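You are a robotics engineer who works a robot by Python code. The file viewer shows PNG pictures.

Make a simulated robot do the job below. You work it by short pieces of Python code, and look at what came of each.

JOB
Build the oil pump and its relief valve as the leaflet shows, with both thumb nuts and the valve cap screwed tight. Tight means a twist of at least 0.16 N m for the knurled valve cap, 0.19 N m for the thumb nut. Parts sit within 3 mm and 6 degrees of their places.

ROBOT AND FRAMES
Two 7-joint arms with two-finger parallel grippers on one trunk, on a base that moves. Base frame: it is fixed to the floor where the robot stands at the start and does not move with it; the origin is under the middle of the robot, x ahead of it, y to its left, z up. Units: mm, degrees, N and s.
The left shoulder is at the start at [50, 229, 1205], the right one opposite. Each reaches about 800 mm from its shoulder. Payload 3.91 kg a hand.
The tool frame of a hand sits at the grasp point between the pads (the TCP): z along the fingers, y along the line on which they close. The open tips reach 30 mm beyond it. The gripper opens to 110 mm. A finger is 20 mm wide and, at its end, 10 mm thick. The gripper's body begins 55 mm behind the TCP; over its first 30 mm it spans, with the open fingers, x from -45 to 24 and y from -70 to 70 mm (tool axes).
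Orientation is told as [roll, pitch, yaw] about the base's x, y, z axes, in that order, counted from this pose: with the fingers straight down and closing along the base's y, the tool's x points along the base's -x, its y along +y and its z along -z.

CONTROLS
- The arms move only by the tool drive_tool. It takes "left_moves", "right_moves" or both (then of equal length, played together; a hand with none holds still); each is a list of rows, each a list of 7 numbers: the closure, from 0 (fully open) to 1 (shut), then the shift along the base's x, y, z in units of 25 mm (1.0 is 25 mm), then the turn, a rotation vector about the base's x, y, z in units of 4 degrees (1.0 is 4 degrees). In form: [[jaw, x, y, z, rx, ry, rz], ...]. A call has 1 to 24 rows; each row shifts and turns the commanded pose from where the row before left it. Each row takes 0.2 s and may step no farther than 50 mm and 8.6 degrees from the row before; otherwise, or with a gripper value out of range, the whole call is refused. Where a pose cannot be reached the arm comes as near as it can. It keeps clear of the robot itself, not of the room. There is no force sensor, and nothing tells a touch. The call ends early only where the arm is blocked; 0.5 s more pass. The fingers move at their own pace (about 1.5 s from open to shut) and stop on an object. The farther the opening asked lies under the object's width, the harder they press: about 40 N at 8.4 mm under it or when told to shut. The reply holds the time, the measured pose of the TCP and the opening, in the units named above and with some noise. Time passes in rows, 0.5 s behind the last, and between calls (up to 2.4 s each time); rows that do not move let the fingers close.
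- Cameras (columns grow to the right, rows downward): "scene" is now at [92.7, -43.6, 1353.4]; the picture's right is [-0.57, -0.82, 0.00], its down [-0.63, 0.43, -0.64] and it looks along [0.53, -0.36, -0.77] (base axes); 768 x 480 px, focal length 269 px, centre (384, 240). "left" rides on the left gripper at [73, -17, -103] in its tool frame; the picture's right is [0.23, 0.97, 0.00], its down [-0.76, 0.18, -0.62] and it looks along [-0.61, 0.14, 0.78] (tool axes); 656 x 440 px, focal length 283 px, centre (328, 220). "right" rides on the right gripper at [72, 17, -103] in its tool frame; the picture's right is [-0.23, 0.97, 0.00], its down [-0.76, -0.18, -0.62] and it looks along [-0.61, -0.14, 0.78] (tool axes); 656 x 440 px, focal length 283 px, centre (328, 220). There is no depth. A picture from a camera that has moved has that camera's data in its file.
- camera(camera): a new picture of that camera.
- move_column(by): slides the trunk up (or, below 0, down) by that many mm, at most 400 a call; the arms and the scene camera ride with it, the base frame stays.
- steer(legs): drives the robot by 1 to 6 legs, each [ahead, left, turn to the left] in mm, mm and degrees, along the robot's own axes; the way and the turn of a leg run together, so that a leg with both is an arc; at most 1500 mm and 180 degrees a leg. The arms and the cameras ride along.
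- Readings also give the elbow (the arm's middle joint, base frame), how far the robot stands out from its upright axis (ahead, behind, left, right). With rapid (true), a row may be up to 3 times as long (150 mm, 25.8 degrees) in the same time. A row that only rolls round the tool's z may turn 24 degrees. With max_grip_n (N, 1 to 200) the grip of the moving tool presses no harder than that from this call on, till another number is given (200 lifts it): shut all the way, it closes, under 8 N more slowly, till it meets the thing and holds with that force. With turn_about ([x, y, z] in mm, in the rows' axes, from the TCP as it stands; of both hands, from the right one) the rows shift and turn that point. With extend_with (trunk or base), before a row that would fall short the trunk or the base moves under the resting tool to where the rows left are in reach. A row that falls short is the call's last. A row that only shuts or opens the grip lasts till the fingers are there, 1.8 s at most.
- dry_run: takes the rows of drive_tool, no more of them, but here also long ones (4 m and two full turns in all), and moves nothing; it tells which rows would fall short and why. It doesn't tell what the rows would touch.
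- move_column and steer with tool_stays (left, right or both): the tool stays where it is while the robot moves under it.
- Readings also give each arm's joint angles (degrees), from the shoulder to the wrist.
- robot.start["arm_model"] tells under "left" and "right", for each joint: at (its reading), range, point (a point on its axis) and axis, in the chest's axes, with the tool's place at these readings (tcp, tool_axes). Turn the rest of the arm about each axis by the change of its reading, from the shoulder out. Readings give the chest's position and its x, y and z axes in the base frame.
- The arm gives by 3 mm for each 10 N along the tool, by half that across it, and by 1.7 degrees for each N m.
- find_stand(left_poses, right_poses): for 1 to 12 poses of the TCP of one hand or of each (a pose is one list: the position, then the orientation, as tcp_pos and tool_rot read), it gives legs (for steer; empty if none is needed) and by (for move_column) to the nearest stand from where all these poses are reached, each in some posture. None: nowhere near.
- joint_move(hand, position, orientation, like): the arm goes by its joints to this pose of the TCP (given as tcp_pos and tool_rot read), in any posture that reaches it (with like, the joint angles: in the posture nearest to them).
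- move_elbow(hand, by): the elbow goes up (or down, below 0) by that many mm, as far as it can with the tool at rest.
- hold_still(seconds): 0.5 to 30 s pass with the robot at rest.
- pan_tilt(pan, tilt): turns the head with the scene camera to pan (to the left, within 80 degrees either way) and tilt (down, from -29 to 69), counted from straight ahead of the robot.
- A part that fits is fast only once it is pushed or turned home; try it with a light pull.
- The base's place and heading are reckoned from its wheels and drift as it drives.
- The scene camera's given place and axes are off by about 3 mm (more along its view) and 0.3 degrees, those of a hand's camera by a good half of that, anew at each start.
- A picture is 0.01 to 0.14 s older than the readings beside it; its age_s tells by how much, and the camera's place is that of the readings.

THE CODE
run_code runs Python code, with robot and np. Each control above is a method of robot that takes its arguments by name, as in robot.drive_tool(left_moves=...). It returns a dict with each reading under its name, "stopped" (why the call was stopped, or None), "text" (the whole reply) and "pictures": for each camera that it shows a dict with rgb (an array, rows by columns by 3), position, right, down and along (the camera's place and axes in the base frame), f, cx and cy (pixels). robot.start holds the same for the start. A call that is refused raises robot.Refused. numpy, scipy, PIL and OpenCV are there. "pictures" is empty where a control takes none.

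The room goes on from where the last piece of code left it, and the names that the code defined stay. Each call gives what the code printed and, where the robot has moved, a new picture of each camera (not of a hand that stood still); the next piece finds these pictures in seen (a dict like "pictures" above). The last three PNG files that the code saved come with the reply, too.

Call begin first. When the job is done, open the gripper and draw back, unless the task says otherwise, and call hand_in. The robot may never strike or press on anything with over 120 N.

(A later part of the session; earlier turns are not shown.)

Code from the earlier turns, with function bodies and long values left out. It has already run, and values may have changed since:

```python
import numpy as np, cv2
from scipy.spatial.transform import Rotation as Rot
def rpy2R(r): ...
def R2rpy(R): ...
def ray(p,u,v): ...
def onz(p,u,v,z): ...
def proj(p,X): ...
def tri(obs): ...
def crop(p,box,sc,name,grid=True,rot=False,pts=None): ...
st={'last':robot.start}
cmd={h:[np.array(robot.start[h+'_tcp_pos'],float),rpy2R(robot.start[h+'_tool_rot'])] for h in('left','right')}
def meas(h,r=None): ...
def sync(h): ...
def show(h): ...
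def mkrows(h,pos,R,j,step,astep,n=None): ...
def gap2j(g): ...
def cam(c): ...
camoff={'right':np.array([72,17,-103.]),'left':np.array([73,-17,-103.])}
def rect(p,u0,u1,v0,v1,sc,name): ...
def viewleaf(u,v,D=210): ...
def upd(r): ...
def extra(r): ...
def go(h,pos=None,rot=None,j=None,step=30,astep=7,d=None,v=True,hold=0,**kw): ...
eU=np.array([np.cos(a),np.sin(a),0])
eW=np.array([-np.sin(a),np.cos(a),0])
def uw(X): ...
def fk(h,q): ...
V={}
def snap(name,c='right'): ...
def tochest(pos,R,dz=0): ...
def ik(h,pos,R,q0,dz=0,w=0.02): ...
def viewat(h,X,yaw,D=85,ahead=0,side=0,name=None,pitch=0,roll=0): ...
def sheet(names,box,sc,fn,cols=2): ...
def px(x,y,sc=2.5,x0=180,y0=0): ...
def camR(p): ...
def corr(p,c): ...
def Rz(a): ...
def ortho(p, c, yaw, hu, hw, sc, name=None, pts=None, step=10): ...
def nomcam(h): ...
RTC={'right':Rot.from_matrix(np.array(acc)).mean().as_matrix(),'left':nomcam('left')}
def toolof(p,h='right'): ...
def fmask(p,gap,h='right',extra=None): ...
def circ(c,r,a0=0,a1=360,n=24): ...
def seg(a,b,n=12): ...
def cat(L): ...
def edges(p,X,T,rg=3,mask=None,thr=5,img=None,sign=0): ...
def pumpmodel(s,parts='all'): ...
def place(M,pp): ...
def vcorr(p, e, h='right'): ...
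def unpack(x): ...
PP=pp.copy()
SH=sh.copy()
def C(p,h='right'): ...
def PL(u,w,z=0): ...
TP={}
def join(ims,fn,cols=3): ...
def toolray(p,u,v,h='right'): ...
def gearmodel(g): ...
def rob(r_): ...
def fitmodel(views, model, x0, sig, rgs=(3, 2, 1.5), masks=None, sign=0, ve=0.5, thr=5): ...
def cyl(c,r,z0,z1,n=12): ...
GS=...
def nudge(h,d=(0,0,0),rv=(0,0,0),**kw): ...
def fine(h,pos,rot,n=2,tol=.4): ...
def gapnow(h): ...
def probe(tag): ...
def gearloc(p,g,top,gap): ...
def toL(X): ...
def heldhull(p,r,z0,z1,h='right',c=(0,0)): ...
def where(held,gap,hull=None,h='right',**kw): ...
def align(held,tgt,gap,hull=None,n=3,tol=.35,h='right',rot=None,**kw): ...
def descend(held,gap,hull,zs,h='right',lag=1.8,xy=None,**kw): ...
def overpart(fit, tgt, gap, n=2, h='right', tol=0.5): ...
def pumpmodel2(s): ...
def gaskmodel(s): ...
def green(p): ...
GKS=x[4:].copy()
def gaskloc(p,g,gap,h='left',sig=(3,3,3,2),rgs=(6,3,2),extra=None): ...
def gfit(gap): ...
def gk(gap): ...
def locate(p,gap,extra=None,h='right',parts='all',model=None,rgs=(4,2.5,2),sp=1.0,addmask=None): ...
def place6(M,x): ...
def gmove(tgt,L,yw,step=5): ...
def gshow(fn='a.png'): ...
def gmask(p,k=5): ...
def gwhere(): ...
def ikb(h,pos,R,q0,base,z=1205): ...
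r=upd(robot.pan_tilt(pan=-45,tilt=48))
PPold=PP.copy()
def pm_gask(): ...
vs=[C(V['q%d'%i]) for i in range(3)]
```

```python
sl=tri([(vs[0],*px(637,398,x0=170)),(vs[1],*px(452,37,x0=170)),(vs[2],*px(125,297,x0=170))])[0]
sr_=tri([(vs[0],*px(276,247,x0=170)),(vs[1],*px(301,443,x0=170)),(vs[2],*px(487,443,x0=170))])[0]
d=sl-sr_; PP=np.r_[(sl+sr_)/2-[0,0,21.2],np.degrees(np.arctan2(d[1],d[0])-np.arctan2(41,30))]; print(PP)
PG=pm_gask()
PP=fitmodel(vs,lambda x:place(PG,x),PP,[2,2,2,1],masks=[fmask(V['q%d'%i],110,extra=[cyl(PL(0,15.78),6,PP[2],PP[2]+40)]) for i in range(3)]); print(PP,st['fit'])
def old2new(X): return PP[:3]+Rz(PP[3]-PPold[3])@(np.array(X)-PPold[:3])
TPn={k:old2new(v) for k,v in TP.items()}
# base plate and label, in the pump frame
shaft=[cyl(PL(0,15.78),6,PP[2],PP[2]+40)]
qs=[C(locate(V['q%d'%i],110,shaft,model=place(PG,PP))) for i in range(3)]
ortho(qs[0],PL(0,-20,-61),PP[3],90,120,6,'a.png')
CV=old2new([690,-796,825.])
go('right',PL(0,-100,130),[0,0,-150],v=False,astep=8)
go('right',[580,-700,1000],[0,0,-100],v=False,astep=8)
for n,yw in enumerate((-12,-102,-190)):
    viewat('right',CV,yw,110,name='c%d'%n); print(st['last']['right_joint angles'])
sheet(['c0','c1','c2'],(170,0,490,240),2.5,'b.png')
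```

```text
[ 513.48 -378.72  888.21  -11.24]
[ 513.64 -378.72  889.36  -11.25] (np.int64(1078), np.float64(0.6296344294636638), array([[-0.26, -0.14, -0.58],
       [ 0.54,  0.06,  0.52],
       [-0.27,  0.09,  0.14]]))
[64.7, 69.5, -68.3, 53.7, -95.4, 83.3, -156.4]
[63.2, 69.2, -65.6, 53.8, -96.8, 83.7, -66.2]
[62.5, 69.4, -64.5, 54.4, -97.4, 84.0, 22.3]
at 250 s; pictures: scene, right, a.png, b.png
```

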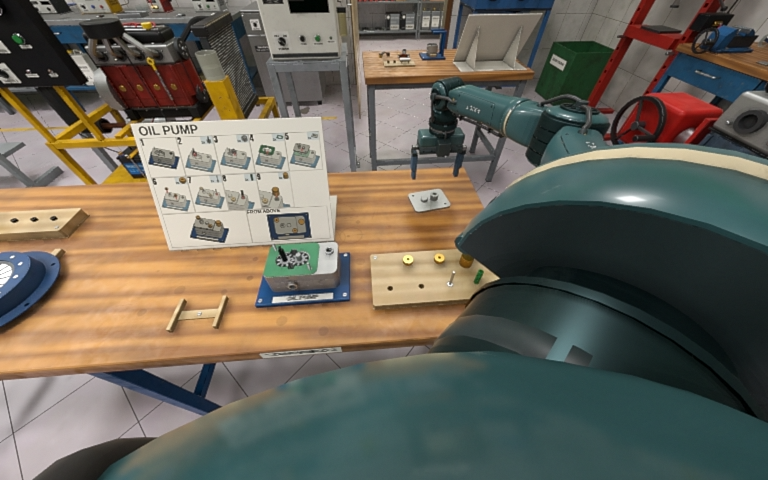

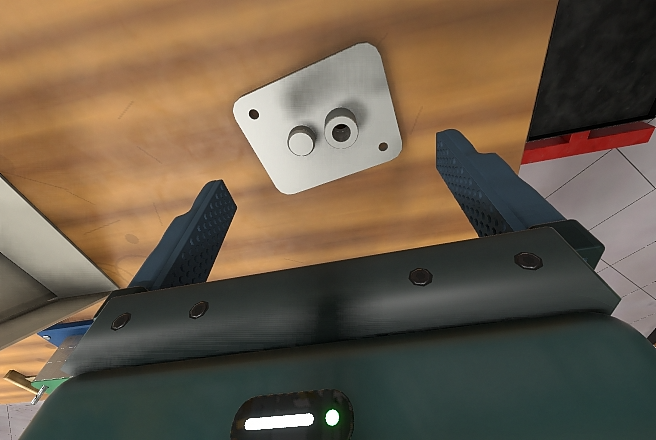

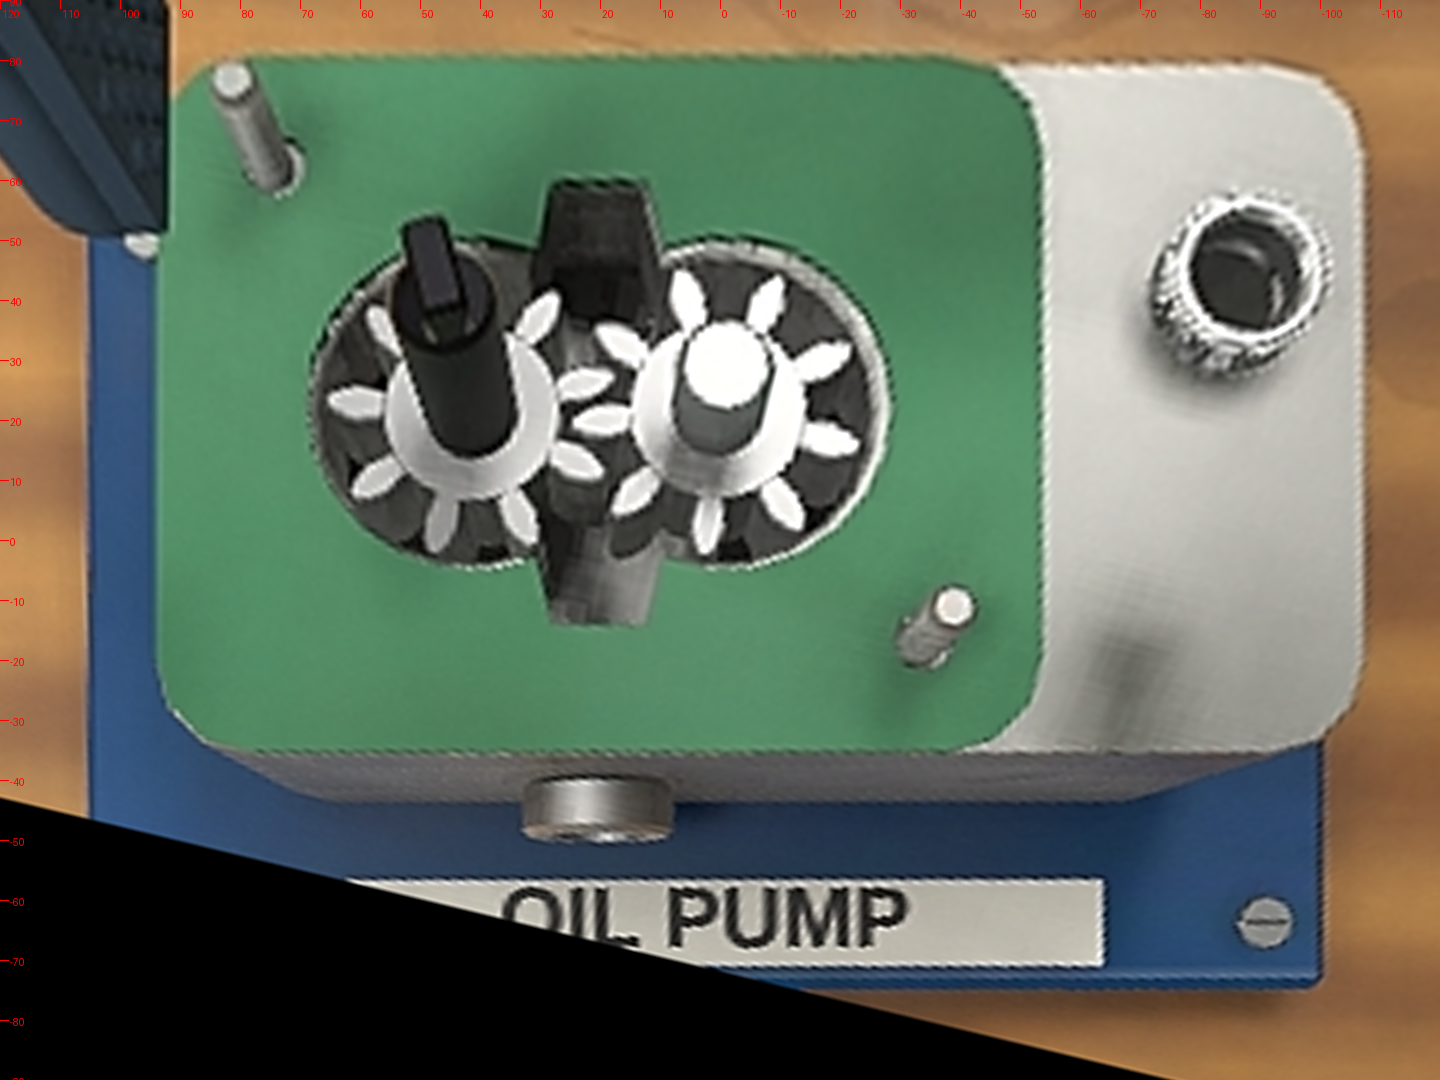

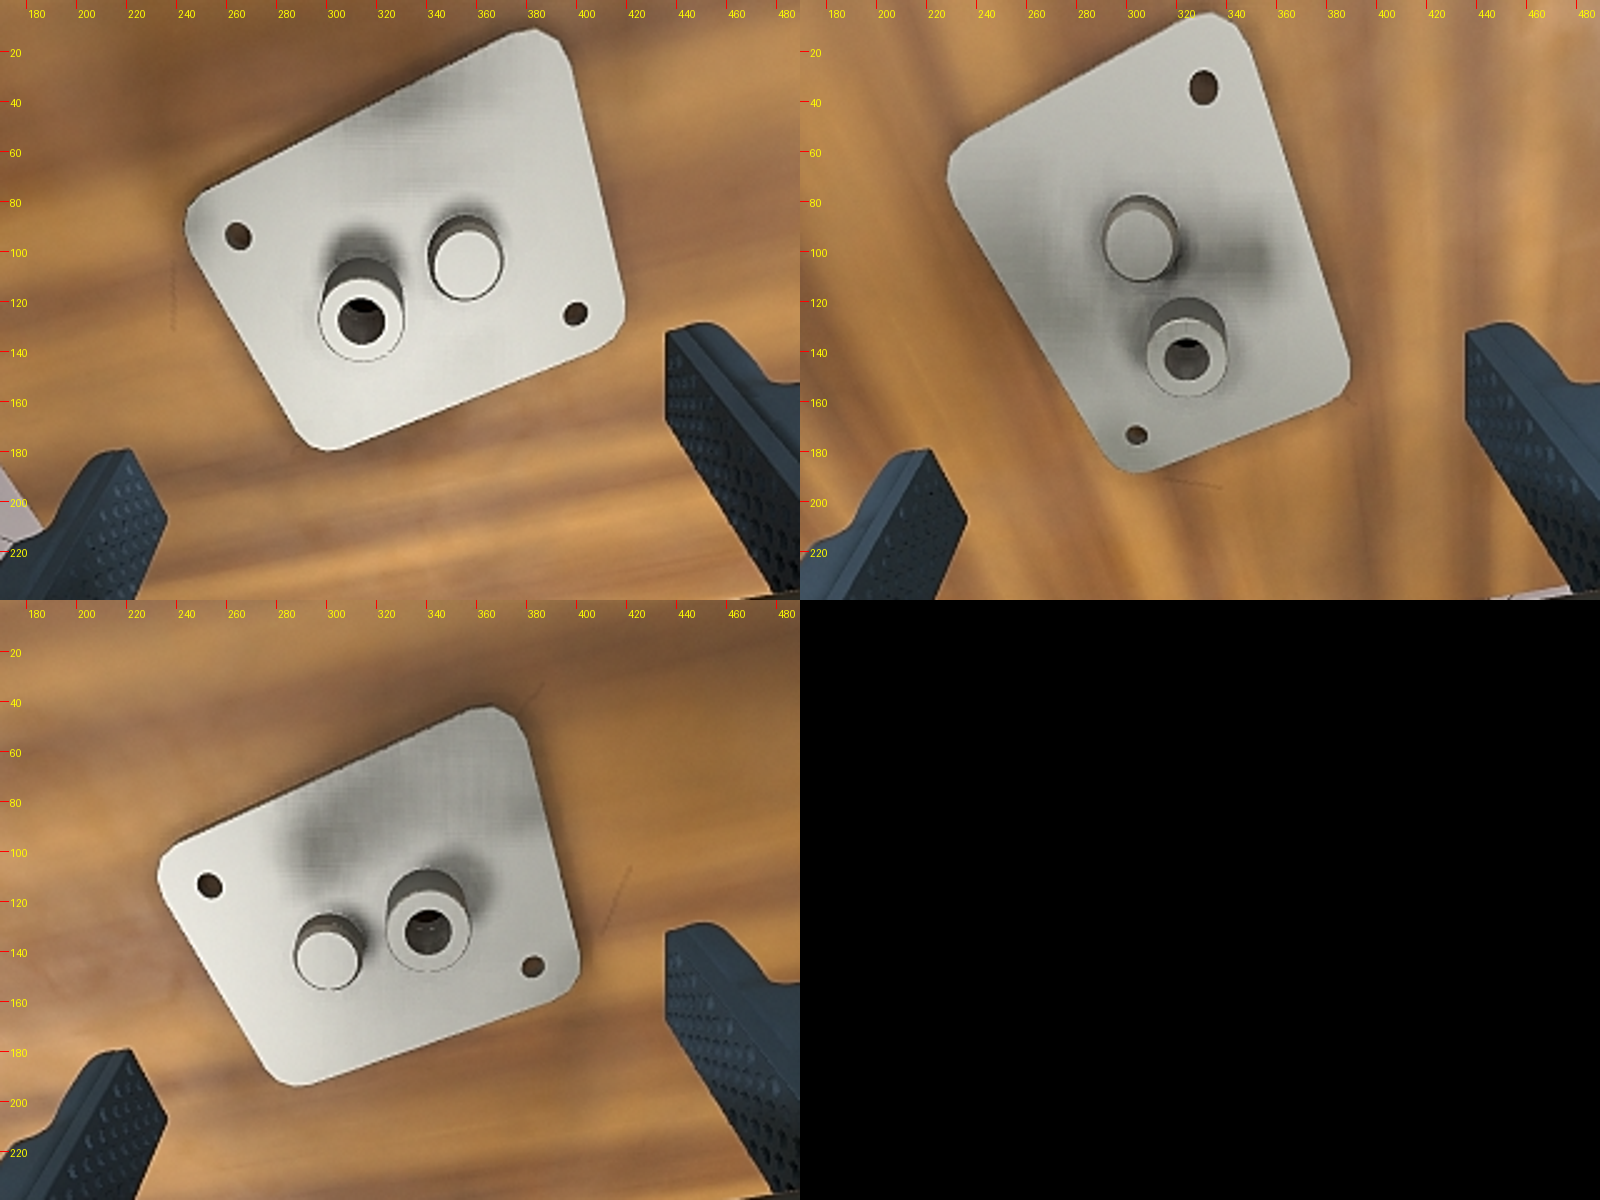

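```python
vs=[C(V['c%d'%i]) for i in range(3)]
def t3(pts): return tri([(v,*px(a,b,x0=170)) for v,(a,b) in zip(vs,pts)])
hA=t3([(238,236),(336,435),(533,366)]); hB=t3([(575,314),(403,87),(209,285)]); bT=t3([(361,321),(386,358),(428,331)]); bS=t3([(467,264),(339,245),(327,360)])
print(hA,hB,bT,bS,sep='\n')
d=hA[0]-hB[0]; yw=np.degrees(np.arctan2(d[1],d[0])-np.arctan2(41,30))
def covmodel(s,inner=True):
    hu,hw,rh,zt,ri,ro,zs,rs=s
    L=[seg([-hu,-42,0],[-hu,42,0],24),seg([hu,-42,0],[hu,42,0],24),seg([-30,hw,0],[30,hw,0],18),seg([-30,-hw,0],[30,-hw,0],18),circ([30,41,0],rh,n=12),circ([-30,-41,0],rh,n=12)]
    if inner: L+=[circ([0,15.78,zt],ri,n=20),circ([0,15.78,zt],ro,n=20),circ([0,-15.78,zs],rs,n=20)]
    return cat(L)
c0=(hA[0]+hB[0])/2
x=fitmodel(vs,lambda x:place(covmodel(x[4:]),x[:4]),[*c0,yw,44,56,3.6,bT[0][2]-c0[2],6.8,12,bS[0][2]-c0[2],10],[2,2,2,2,.3,.3,1,2,1,1,2,1],masks=[fmask(V['c%d'%i],110) for i in range(3)]); print(x,st['fit'])
CVP=x[:4].copy(); CS=x[4:].copy()
crop(vs[0],(230,0,440,200),5,'a.png',pts=place(covmodel(CS),CVP)[0]+st['fit'][2][0])
def platemodel(s):
    z,uf,ub,wl,wr,l0,l1,l2,l3=s
    return cat([seg([uf,-110,z],[uf,75,z],24),seg([ub,-110,z],[ub,75,z],24),seg([-66,wl,z],[52,wl,z],18),seg([-66,wr,z],[52,wr,z],18),seg([l0,-80,z],[l0,40,z],16),seg([l1,-80,z],[l1,40,z],16),seg([-68,l2,z],[-58,l2,z],3),seg([-68,l3,z],[-58,l3,z],3)])
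def boxpts(u0,u1,w0,w1,z0,z1): return np.array([PL(u,w,z) for u in(u0,u1) for w in(w0,w1) for z in(z0,z1)])
body=boxpts(-44,44,-98,56,-61,1)
olds=[]
for n in ['p1','p3','p4','p6','p7','p5']:
    q=C(locate(V[n],110,model=place(pumpmodel(SH),PPold))); Rd=Rz(PP[3]-PPold[3]); q['position']=old2new(q['position'])
    for k in('right','down','along'): q[k]=Rd@q[k]
    q['m']=fmask(V[n],110); olds.append(q)
for i,q in enumerate(qs): q['m']=fmask(V['q%d'%i],110)
def hullmask(q,H):
    m=np.zeros(q['rgb'].shape[:2],np.uint8); cv2.fillConvexPoly(m,cv2.convexHull(proj(q,H).astype(np.int32)),1); return cv2.dilate(m,np.ones((5,5),np.uint8))
allq=olds+qs
PS=fitmodel(allq,lambda x:place(platemodel(x),PP),[-61,-74,60,85,-120,-56.5,-70.5,-84,48],[3,3,3,3,3,3,3,3,5],rgs=(5,3,2),masks=[q['m']|hullmask(q,body) for q in allq],ve=0); print(PS,st['fit'][:2])
crop(olds[1],(180,0,450,220),4,'b.png',pts=place(platemodel(PS),PP)[0])
```

```text
(array([ 658.68, -819.8 ,  825.68]), [[-0.3, -0.4], [0.7, -0.1], [-0.2, 0.5]])
(array([ 721.08, -739.09,  825.29]), [[-0.2, -0.5], [0.8, 0.2], [-0.4, 0.3]])
(array([ 689.48, -795.43,  843.99]), [[-0.2, -0.5], [0.7, 0.2], [-0.4, 0.3]])
(array([ 690.23, -763.45,  836.03]), [[-0.5, -0.2], [0.4, -0.1], [-0.3, 0.3]])
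[ 689.88 -779.4   826.49 -181.47   43.72   55.7     3.61   18.77    6.47   11.43   10.74    8.96] (np.int64(504), np.float64(0.30458335181818874), array([[ 0.14,  0.22,  0.15],
       [-0.13,  0.3 ,  0.44],
       [-0.  , -0.51, -0.53]]))
[ -57.12  -70.96   60.07   84.02 -119.18  -56.81  -70.95  -82.71   47.37] (np.int64(428), np.float64(0.5649438357026112))
at 250 s; pictures: a.png, b.png
```

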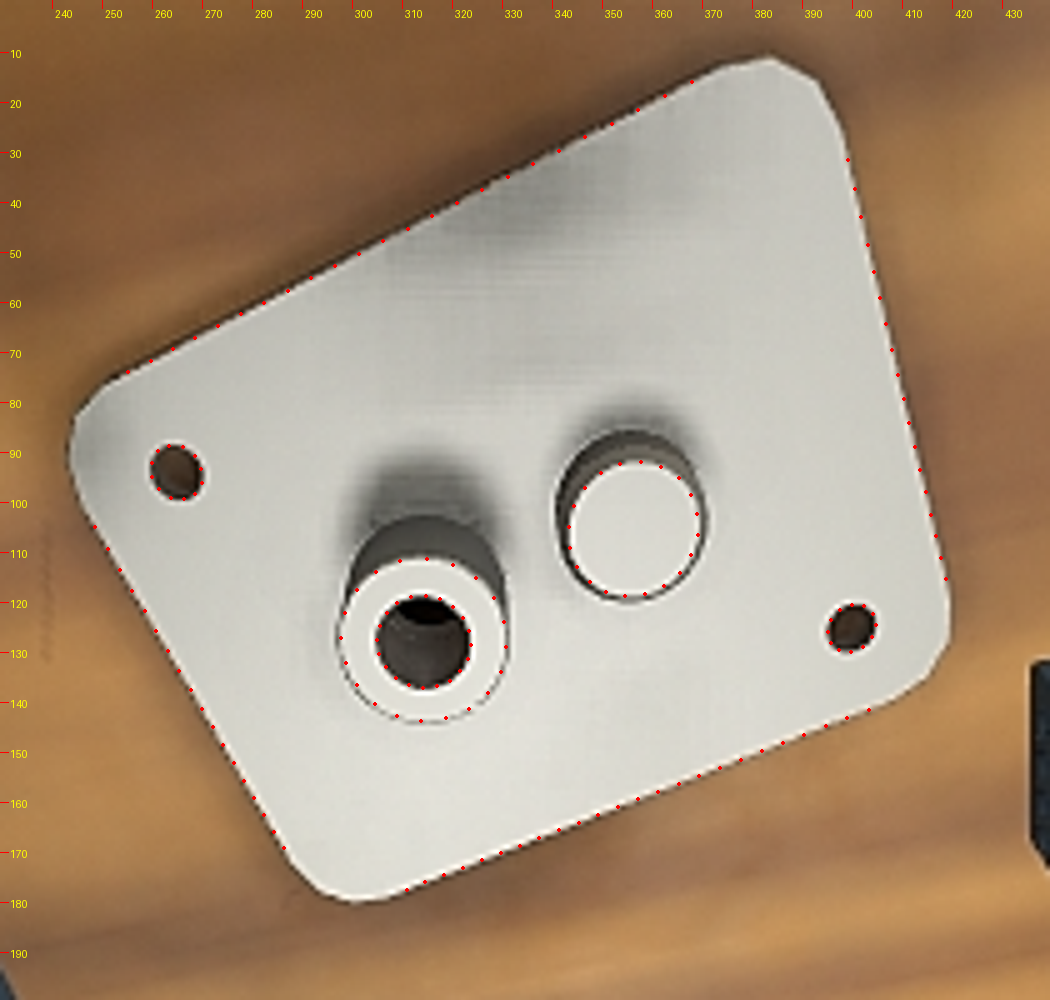

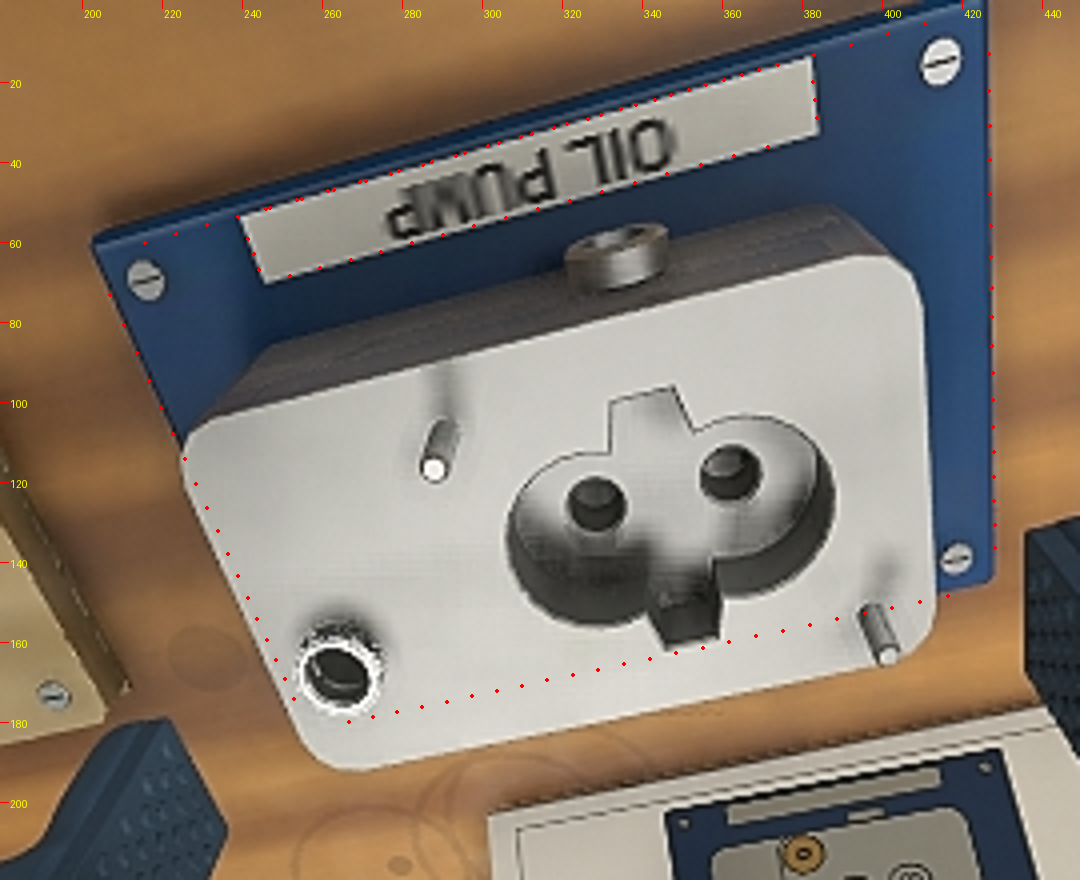

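```python
def covloc(p,g,gap,h='right',sig=(3,3,3,2),rgs=(5,3,2),extra=None,six=False):
    if six: return fitmodel([C(p,h)],lambda x:place6(covmodel(CS),x),np.r_[g[:4],0,0],np.r_[sig,3,3],rgs=rgs,masks=[fmask(p,gap,h,extra)],ve=0)
    return fitmodel([C(p,h)],lambda x:place(covmodel(CS),x),g,sig,rgs=rgs,masks=[fmask(p,gap,h,extra)],ve=0)
def cfit(gap):
    def f(p):
        x=covloc(p,CVP,gap)
        if st['fit'][0]<80 or st['fit'][1]>.8: raise RuntimeError('cover not where expected %s'%(st['fit'][:2],))
        return x
    return f
go('right',[CVP[0],CVP[1],915],[0,0,CVP[3]-90],j=gap2j(102),astep=8,hold=1); print(st['last']['right_joint angles'])
l,x,R=overpart(cfit(102),[0,.5,50],102,n=1)
l,x,R=overpart(cfit(102),[0,.5,26],102,n=2,tol=.7)
crop(C(V['cur']),(190,20,480,260),4.5,'a.png',pts=place(covmodel(CS),x)[0])
```

```text
right t 252.8 pos [689.4, -778.8, 914.9] rot [-0.1, 0.0, 88.4] gap 102.3 | cmd [ 689.88 -779.4   915.  ] [ 0.    0.   88.53] | stop None
[60.8, 68.9, -66.3, 55.6, -96.3, 81.1, 105.5]
  in tool [ 1.06  1.47 88.68] world [ 689.79 -780.38  825.97 -181.49] rot [-0.    0.13 88.4 ] (np.int64(168), np.float64(0.32474280153626206))
  in tool [-0.1   0.53 49.81] world [ 690.05 -779.99  826.34 -181.48] rot [-0.    0.05 88.59] (np.int64(168), np.float64(0.42478754452077044))
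  in tool [-0.1   0.54 49.81] world [ 690.05 -779.99  826.34 -181.47] rot [-0.    0.05 88.59] (np.int64(168), np.float64(0.4255485343473254))
  in tool [ 0.08  0.48 27.34] world [ 689.71 -779.78  826.76 -181.52] rot [-0.02  0.01 88.53] (np.int64(149), np.float64(0.4595329531099666))
  in tool [ 0.42  0.49 25.35] world [ 690.29 -779.97  827.03 -181.49] rot [-0.1   0.04 88.59] (np.int64(148), np.float64(0.4966166679635496))
at 257 s; pictures: scene, right, a.png
```

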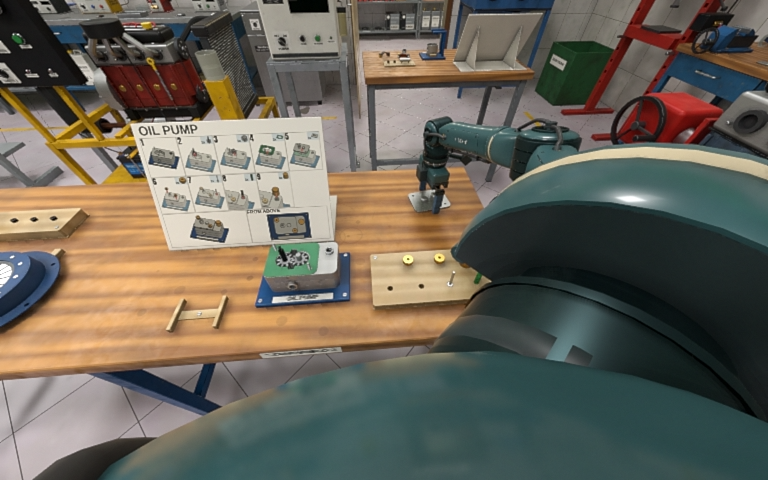

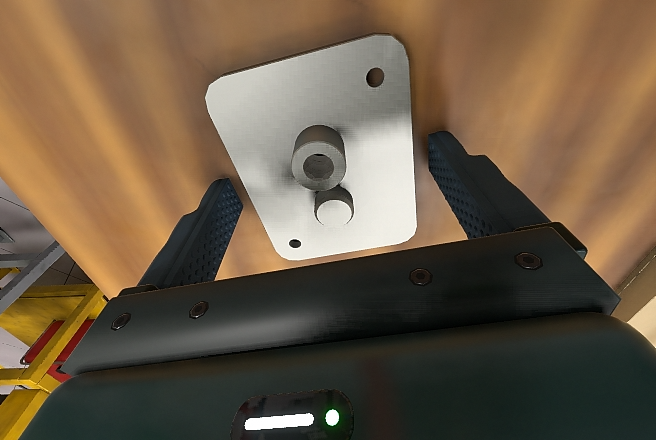

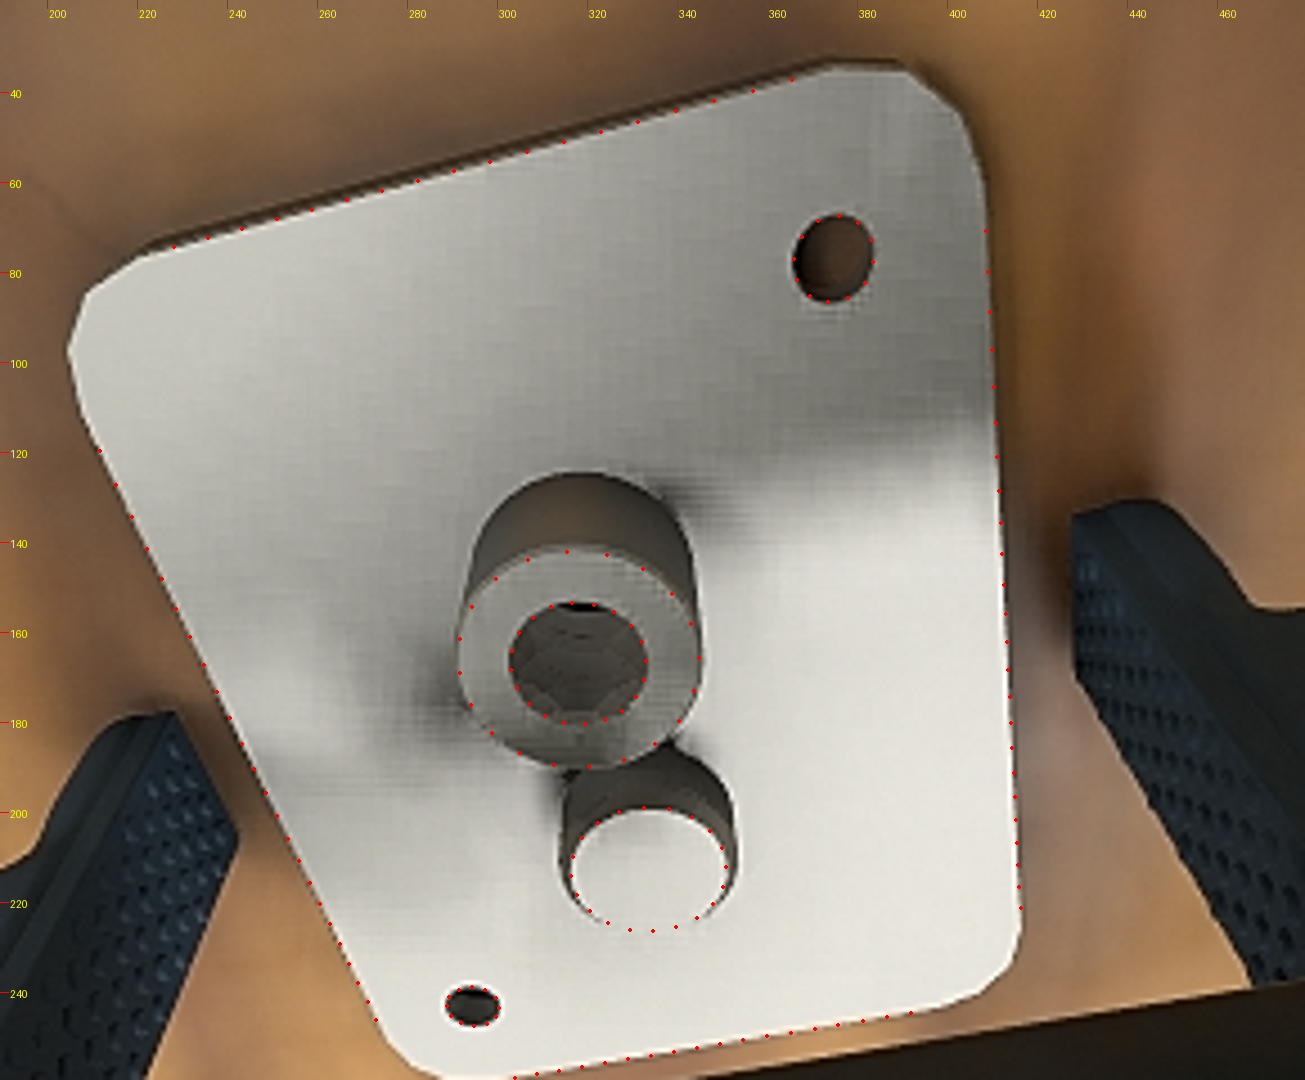

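```python
go('right',j=1,max_grip_n=40,hold=3)
def covhand(six=True):
    p=snap('cur'); t,R=toolof(p); x=covloc(p,[*(t+R@heldc),R2rpy(R)[2]+90],88,six=six); print('  cover in tool',R.T@(x[:3]-t),'dyaw',round((x[3]-R2rpy(R)[2]-90+180)%360-180,2),'tilt',x[4:],R2rpy(R),st['fit'][:2],gapnow('right')); return R.T@(x[:3]-t)
heldc=np.array([.4,.6,25.4]); heldc=covhand()
go('right',d=[0,0,15],step=3,hold=1,v=False); heldc=covhand()
```

```text
right t 257.9 pos [690.6, -779.3, 852.2] rot [0.0, 0.0, 88.5] gap 87.3 | cmd [ 688.87 -780.52  851.17] [ 0.    0.   88.53] | stop None
  cover in tool [ 0.3   0.63 25.3 ] dyaw -0.04 tilt [-0.08 -0.08] [-0.09  0.03 88.64] (np.int64(128), np.float64(0.4934593744834384)) 87.3
  cover in tool [ 0.27  0.62 25.33] dyaw -0.06 tilt [-0.02 -0.03] [-0.15  0.07 88.51] (np.int64(128), np.float64(0.49540844591610333)) 87.3
at 259 s; pictures: scene, right
```

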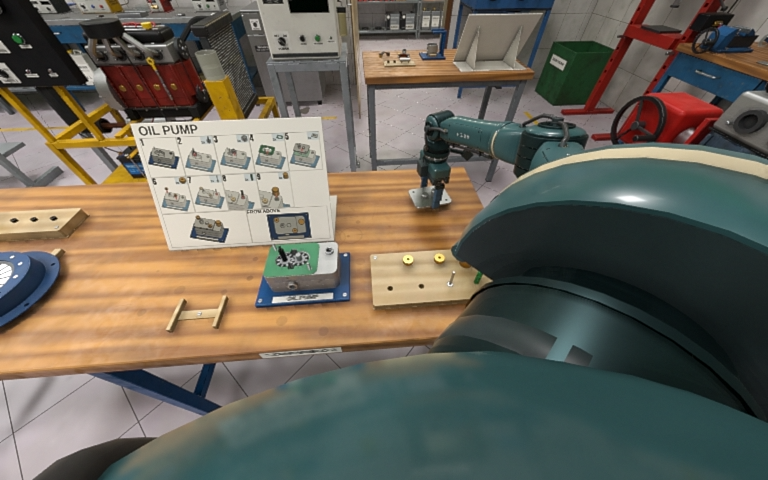

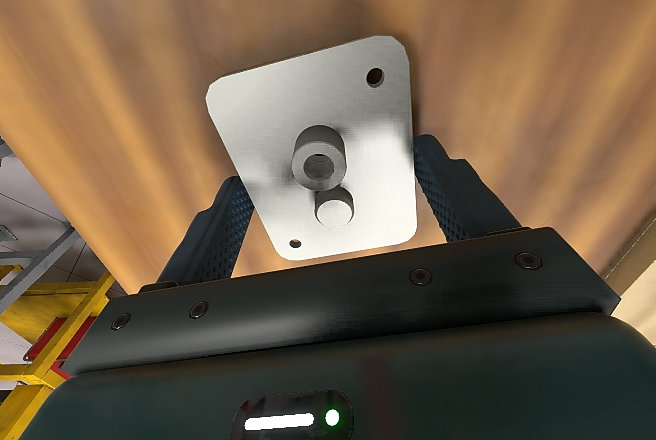

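```python
go('right',[660,-760,875],step=8,v=False)
go('right',rot=[0,0,-186],astep=5,v=False); go('right',rot=[0,0,PP[3]-90],astep=5); print(st['last']['right_joint angles']); covhand()
go('right',[620,-720,990],step=15,v=False)
go('right',[520,-560,990],step=18,v=False)
go('right',PL(0,0,98),step=15,hold=1); print(st['last']['right_joint angles']); covhand()
def lookpose(h,cpos,tgt,vpix=120):
    # tool pose that puts the camera at cpos with tgt at picture column 328,row vpix; picture upside down
    d=np.array(tgt,float)-cpos; d/=np.linalg.norm(d)
    dc=np.array([0,(vpix-220)/283.4,1]); dc/=np.linalg.norm(dc); dt=RTC[h]@dc
    side=np.cross([0,0,1],d); side/=np.linalg.norm(side)
    R=Rot.align_vectors([d,side],[dt,[0,1,0]],weights=[100,1])[0].as_matrix()
    return cpos-R@camoff[h],R
for cp in([-190,130,130],[-150,170,110],[-210,80,120]):
    pos,R=lookpose('left',PL(*cp),PL(0,0,10))
    q,e,m,el=ik('left',pos,R,np.array(st['last']['left_joint angles'])); print(cp,toL(pos),R2rpy(R),q.round(),round(e,1),round(m),el.round())
```

```text
right t 269.0 pos [660.8, -758.9, 876.0] rot [0.1, 0.1, -101.0] gap 87.3 | cmd [ 660. -760.  875.] [   0.      0.   -101.25] | stop None
[55.6, 72.2, -69.9, 65.7, -93.8, 74.0, -57.8]
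  cover in tool [ 0.48  0.61 25.15] dyaw -0.1 tilt [-0.34 -0.27] [   0.03   -0.01 -101.11] (np.int64(130), np.float64(0.722727776745345)) 87.3
right t 276.8 pos [513.7, -377.9, 987.2] rot [-0.1, 0.1, -101.2] gap 87.3 | cmd [ 513.64 -378.72  987.36] [   0.      0.   -101.25] | stop None
[71.6, 37.5, -70.0, 95.6, -103.8, 99.6, 4.5]
  cover in tool [ 0.47  0.61 25.28] dyaw -0.04 tilt [-0.19 -0.07] [  -0.03    0.05 -101.12] (np.int64(127), np.float64(0.6129583031696908)) 87.3
[-190, 130, 130] [-82.13  65.78 104.67] [ -2.7  -43.87 -47.5 ] [ 101.   20. -118.  101.  -90.   20. -172.] 14.3 29 [344. 316.  49.]
[-150, 170, 110] [-60.26  80.25  92.87] [ -2.52 -47.6  -61.83] [ 112.    2. -146.   81. -150.  -32. -107.] 0.1 1 [344. 228. 102.]
[-210, 80, 120] [-89.54  42.58  97.85] [ -2.64 -45.32 -34.02] [  72.   24.  -86.  106. -121.   48. -157.] 0.0 38 [328. 335. -88.]
at 277 s; pictures: scene, right
```

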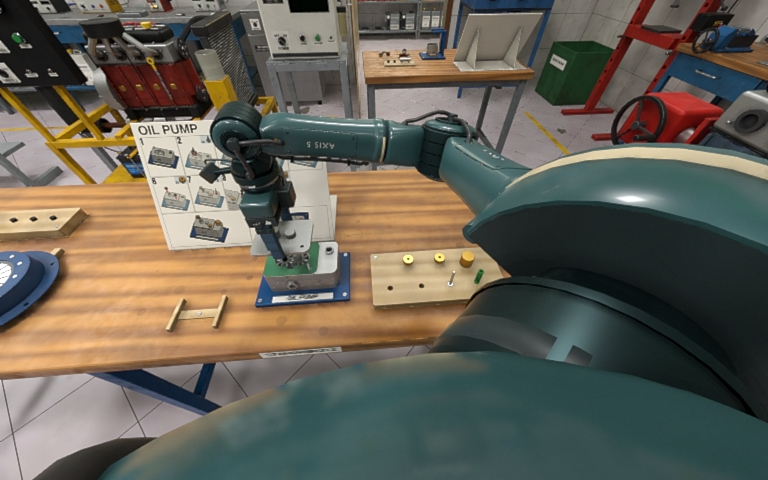

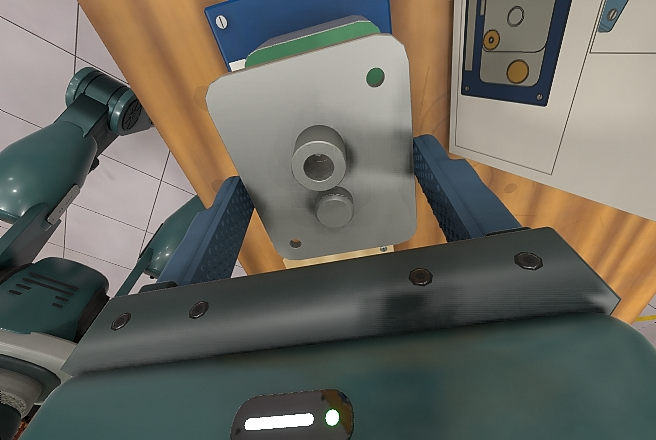

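```python
pos,R=lookpose('left',PL(-265,50,105),PL(0,-12,5),vpix=125)
q,e,m,el=ik('left',pos,R,np.array(st['last']['left_joint angles'])); print(toL(pos),R2rpy(R),q.round(),round(e,1),round(m),el.round())
mid=PL(-240,170,140)
print(robot.dry_run(left_moves=mkrows('left',mid,R,0,40,8))['text'])
go('left',mid,R,step=30); print(st['last']['left_joint angles'])
go('left',pos,R,step=15,hold=2); print(st['last']['left_joint angles'])
p=snap('side','left'); crop(C(p,'left'),(200,0,460,260),4,'a.png',rot=True,grid=False,pts=place(cat([PG,platemodel(PS)]),PP)[0])
```

```text
[-139.28   28.25   93.95] [ -2.38 -50.34 -26.73] [  64.   29.  -85.  121. -144.   53. -137.] 0.0 20 [ 303.  363. -120.]
every row is in reach
left t 279.8 pos [312.1, -163.8, 1028.2] rot [-2.2, -50.2, -26.7] gap 110.0 | cmd [ 311.43 -165.15 1029.36] [ -2.38 -50.34 -26.73] | stop None
[81.1, 65.0, -92.7, 130.5, -110.4, 34.7, -164.6]
left t 282.8 pos [384.0, -323.8, 984.3] rot [-2.3, -50.3, -26.5] gap 110.0 | cmd [ 382.55 -323.84  983.32] [ -2.38 -50.34 -26.73] | stop None
[69.2, 29.2, -90.2, 121.2, -144.3, 50.6, -132.4]
at 283 s; pictures: scene, left, a.png
```

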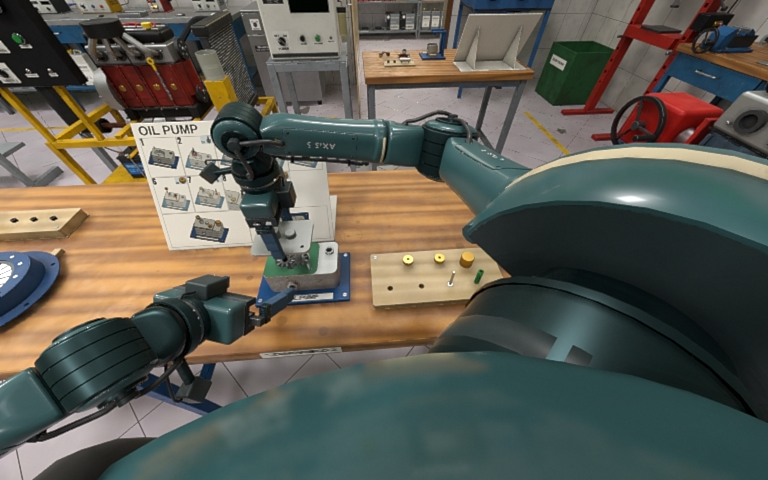

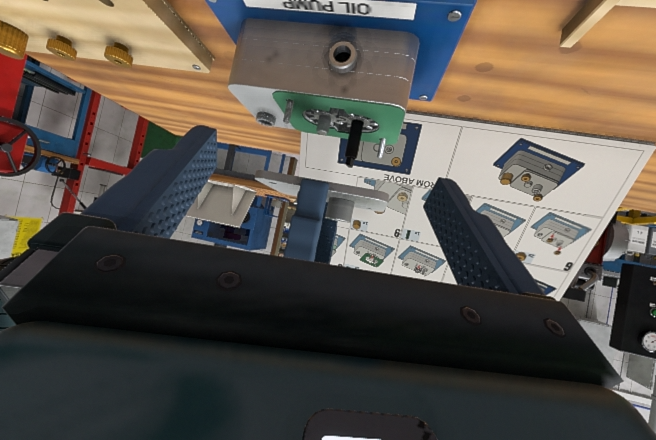

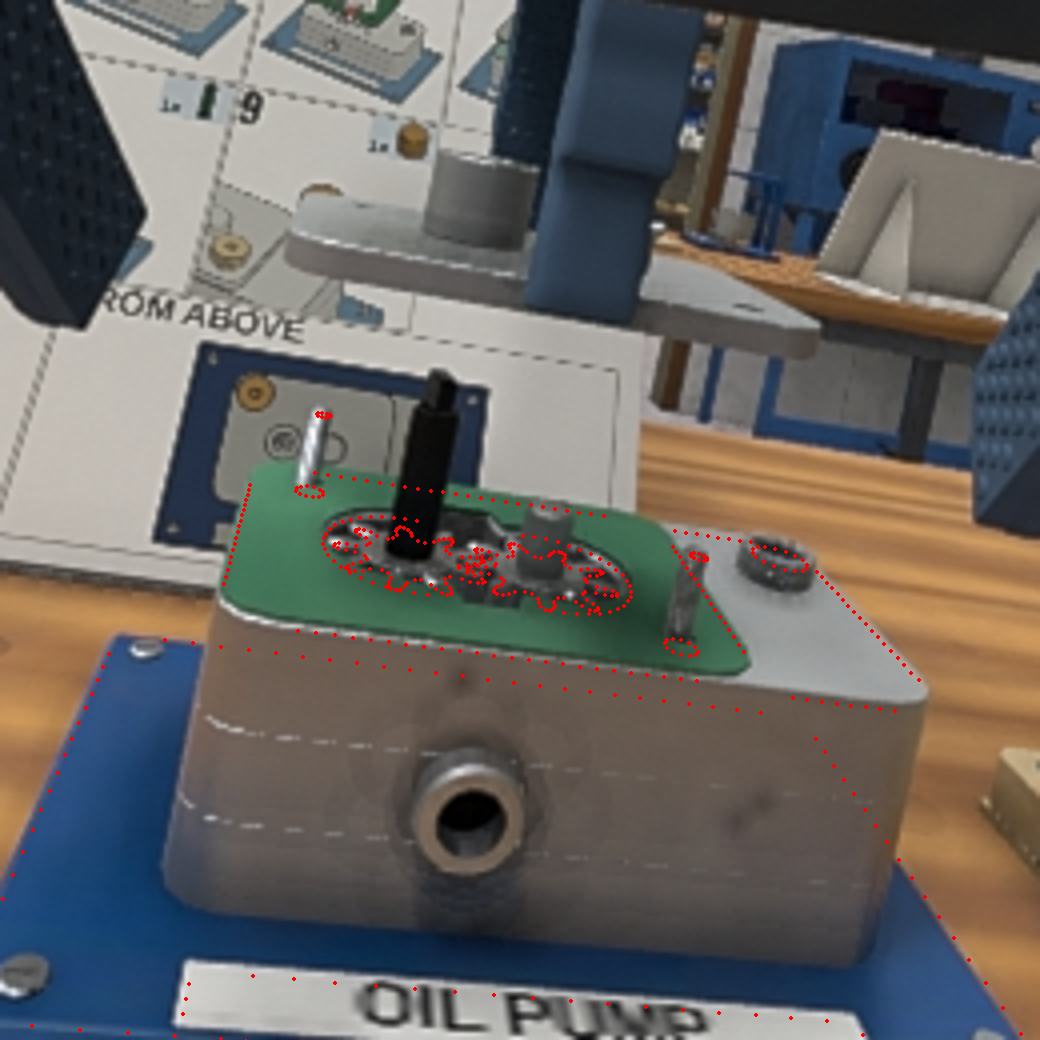

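```python
def screws(s): 
    z,r,u0,u1,w0,w1=s
    return cat([circ([u,w,z],r,n=14) for u in(u0,u1) for w in(w0,w1)])
SS=fitmodel(allq,lambda x:place(screws(x),PP),[-56,4.5,-63,51,75,-110],[3,1,3,3,3,3],rgs=(5,3,2),masks=[q['m']|hullmask(q,body) for q in allq],ve=0); print(SS,st['fit'][:2])
def corners(z,hu=44,hw=56,r=10):
    L=[]
    for su in(1,-1):
        for sw in(1,-1):
            vs_=[[su*(hu-r+r*np.cos(a)),sw*(hw-r+r*np.sin(a)),z] for a in np.radians([0,30,60,90])]
            L+=[seg(vs_[i],vs_[i+1],3) for i in range(3)]
    return cat(L)
def vis(M,q,hulls):
    m=sum(hullmask(q,H) for H in hulls); uv=proj(q,M[0]); ok=m[np.clip(uv[:,1].astype(int),0,439),np.clip(uv[:,0].astype(int),0,655)]==0
    return M[0][ok],M[1][ok]
pm=platemodel(PS); PLATE=cat([(pm[0][24:],pm[1][24:]),screws(SS)])
GOUT=cat([(gaskmodel(GKS)[0][:84],gaskmodel(GKS)[1][:84]),corners(0)])
def covhull(t,R,hc): return np.array([[x,y,z] for x in(-56,56) for y in(-44,44) for z in(0,6)])@R.T+t+R@hc
def cwhere(v=True):
    p=snap('cur'); t,R=toolof(p); H=covhull(t,R,heldc); cp=C(p)
    Hc=np.r_[place(corners(0),[*(t+R@heldc),R2rpy(R)[2]+90])[0],place(corners(-6),[*(t+R@heldc),R2rpy(R)[2]+90])[0]]
    M=cat([vis(place(PLATE,PP),cp,[body]),place(place(GOUT,[.2,-.3,1.1,0]),PP)])
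    q=locate(p,88,model=M,addmask=lambda p:hullmask(cp,Hc),rgs=(3,2,1.5)); t,R=toolof(q); st['q']=q
    x=covloc(q,[*(t+R@heldc),R2rpy(R)[2]+90],88,six=True,rgs=(3,2)); st['cx']=x
    print('  cover',toL(x[:3]),'yaw',round(x[3]-PP[3],2),'tilt',x[4:],'in tool',R.T@(x[:3]-t),'cmd',toL(cmd['right'][0]),st['loc'],st['fit'][0]); return toL(x[:3]),x[3]-PP[3]
L,yw=cwhere()
nudge('right',Rz(PP[3])@(np.array([0,0,50])-L),[0,0,-yw],step=6,hold=1); L,yw=cwhere()
crop(C(st['q']),(190,0,480,200),4.5,'a.png',pts=st['locpts'])
def sideview(fn,box=(230,30,430,210),sc=5.5,pts=None):
    p=snap('side','left'); cp=C(p,'left')
    M=cat([vis(place(PLATE,PP),cp,[body]),place(PG,PP)])
    q=C(locate(p,110,h='left',model=M,rgs=(3,2,1.5),sp=1.5),'left'); st['sq']=q; print('  side',st['loc'])
    crop(q,box,sc,fn,rot=True,grid=False,pts=pts); return q
x=st['cx']; ol=place6(cat([GOUT,circ([0,15.78,CS[3]],CS[5],n=30)]),x)[0]
sideview('b.png',pts=np.r_[ol,ol[:120]-[0,0,6]]);
```

```text
[ -55.52    4.01  -63.8    48.97   73.74 -108.89] (np.int64(181), np.float64(0.3947764146149866))
  cover [ 0.54  0.65 74.91] yaw 0.19 tilt [-0.33 -0.01] in tool [ 0.43  0.61 25.36] cmd [ 0.  0. 98.] (49, 0.67, array([-0.22, -1.28,  0.7 , -0.15,  0.02,  0.09])) 127
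  cover [ 0.13 -0.04 50.04] yaw 0.11 tilt [-0.35 -0.02] in tool [ 0.46  0.61 25.29] cmd [-0.54 -0.65 73.09] (48, 0.62, array([-0.11,  0.2 ,  0.86, -0.13,  0.02,  0.09])) 129
  side (431, 0.88, array([ 0.11, -1.47, -1.22,  0.13,  0.2 ,  0.1 ]))
at 284 s; pictures: scene, right, a.png, b.png
```

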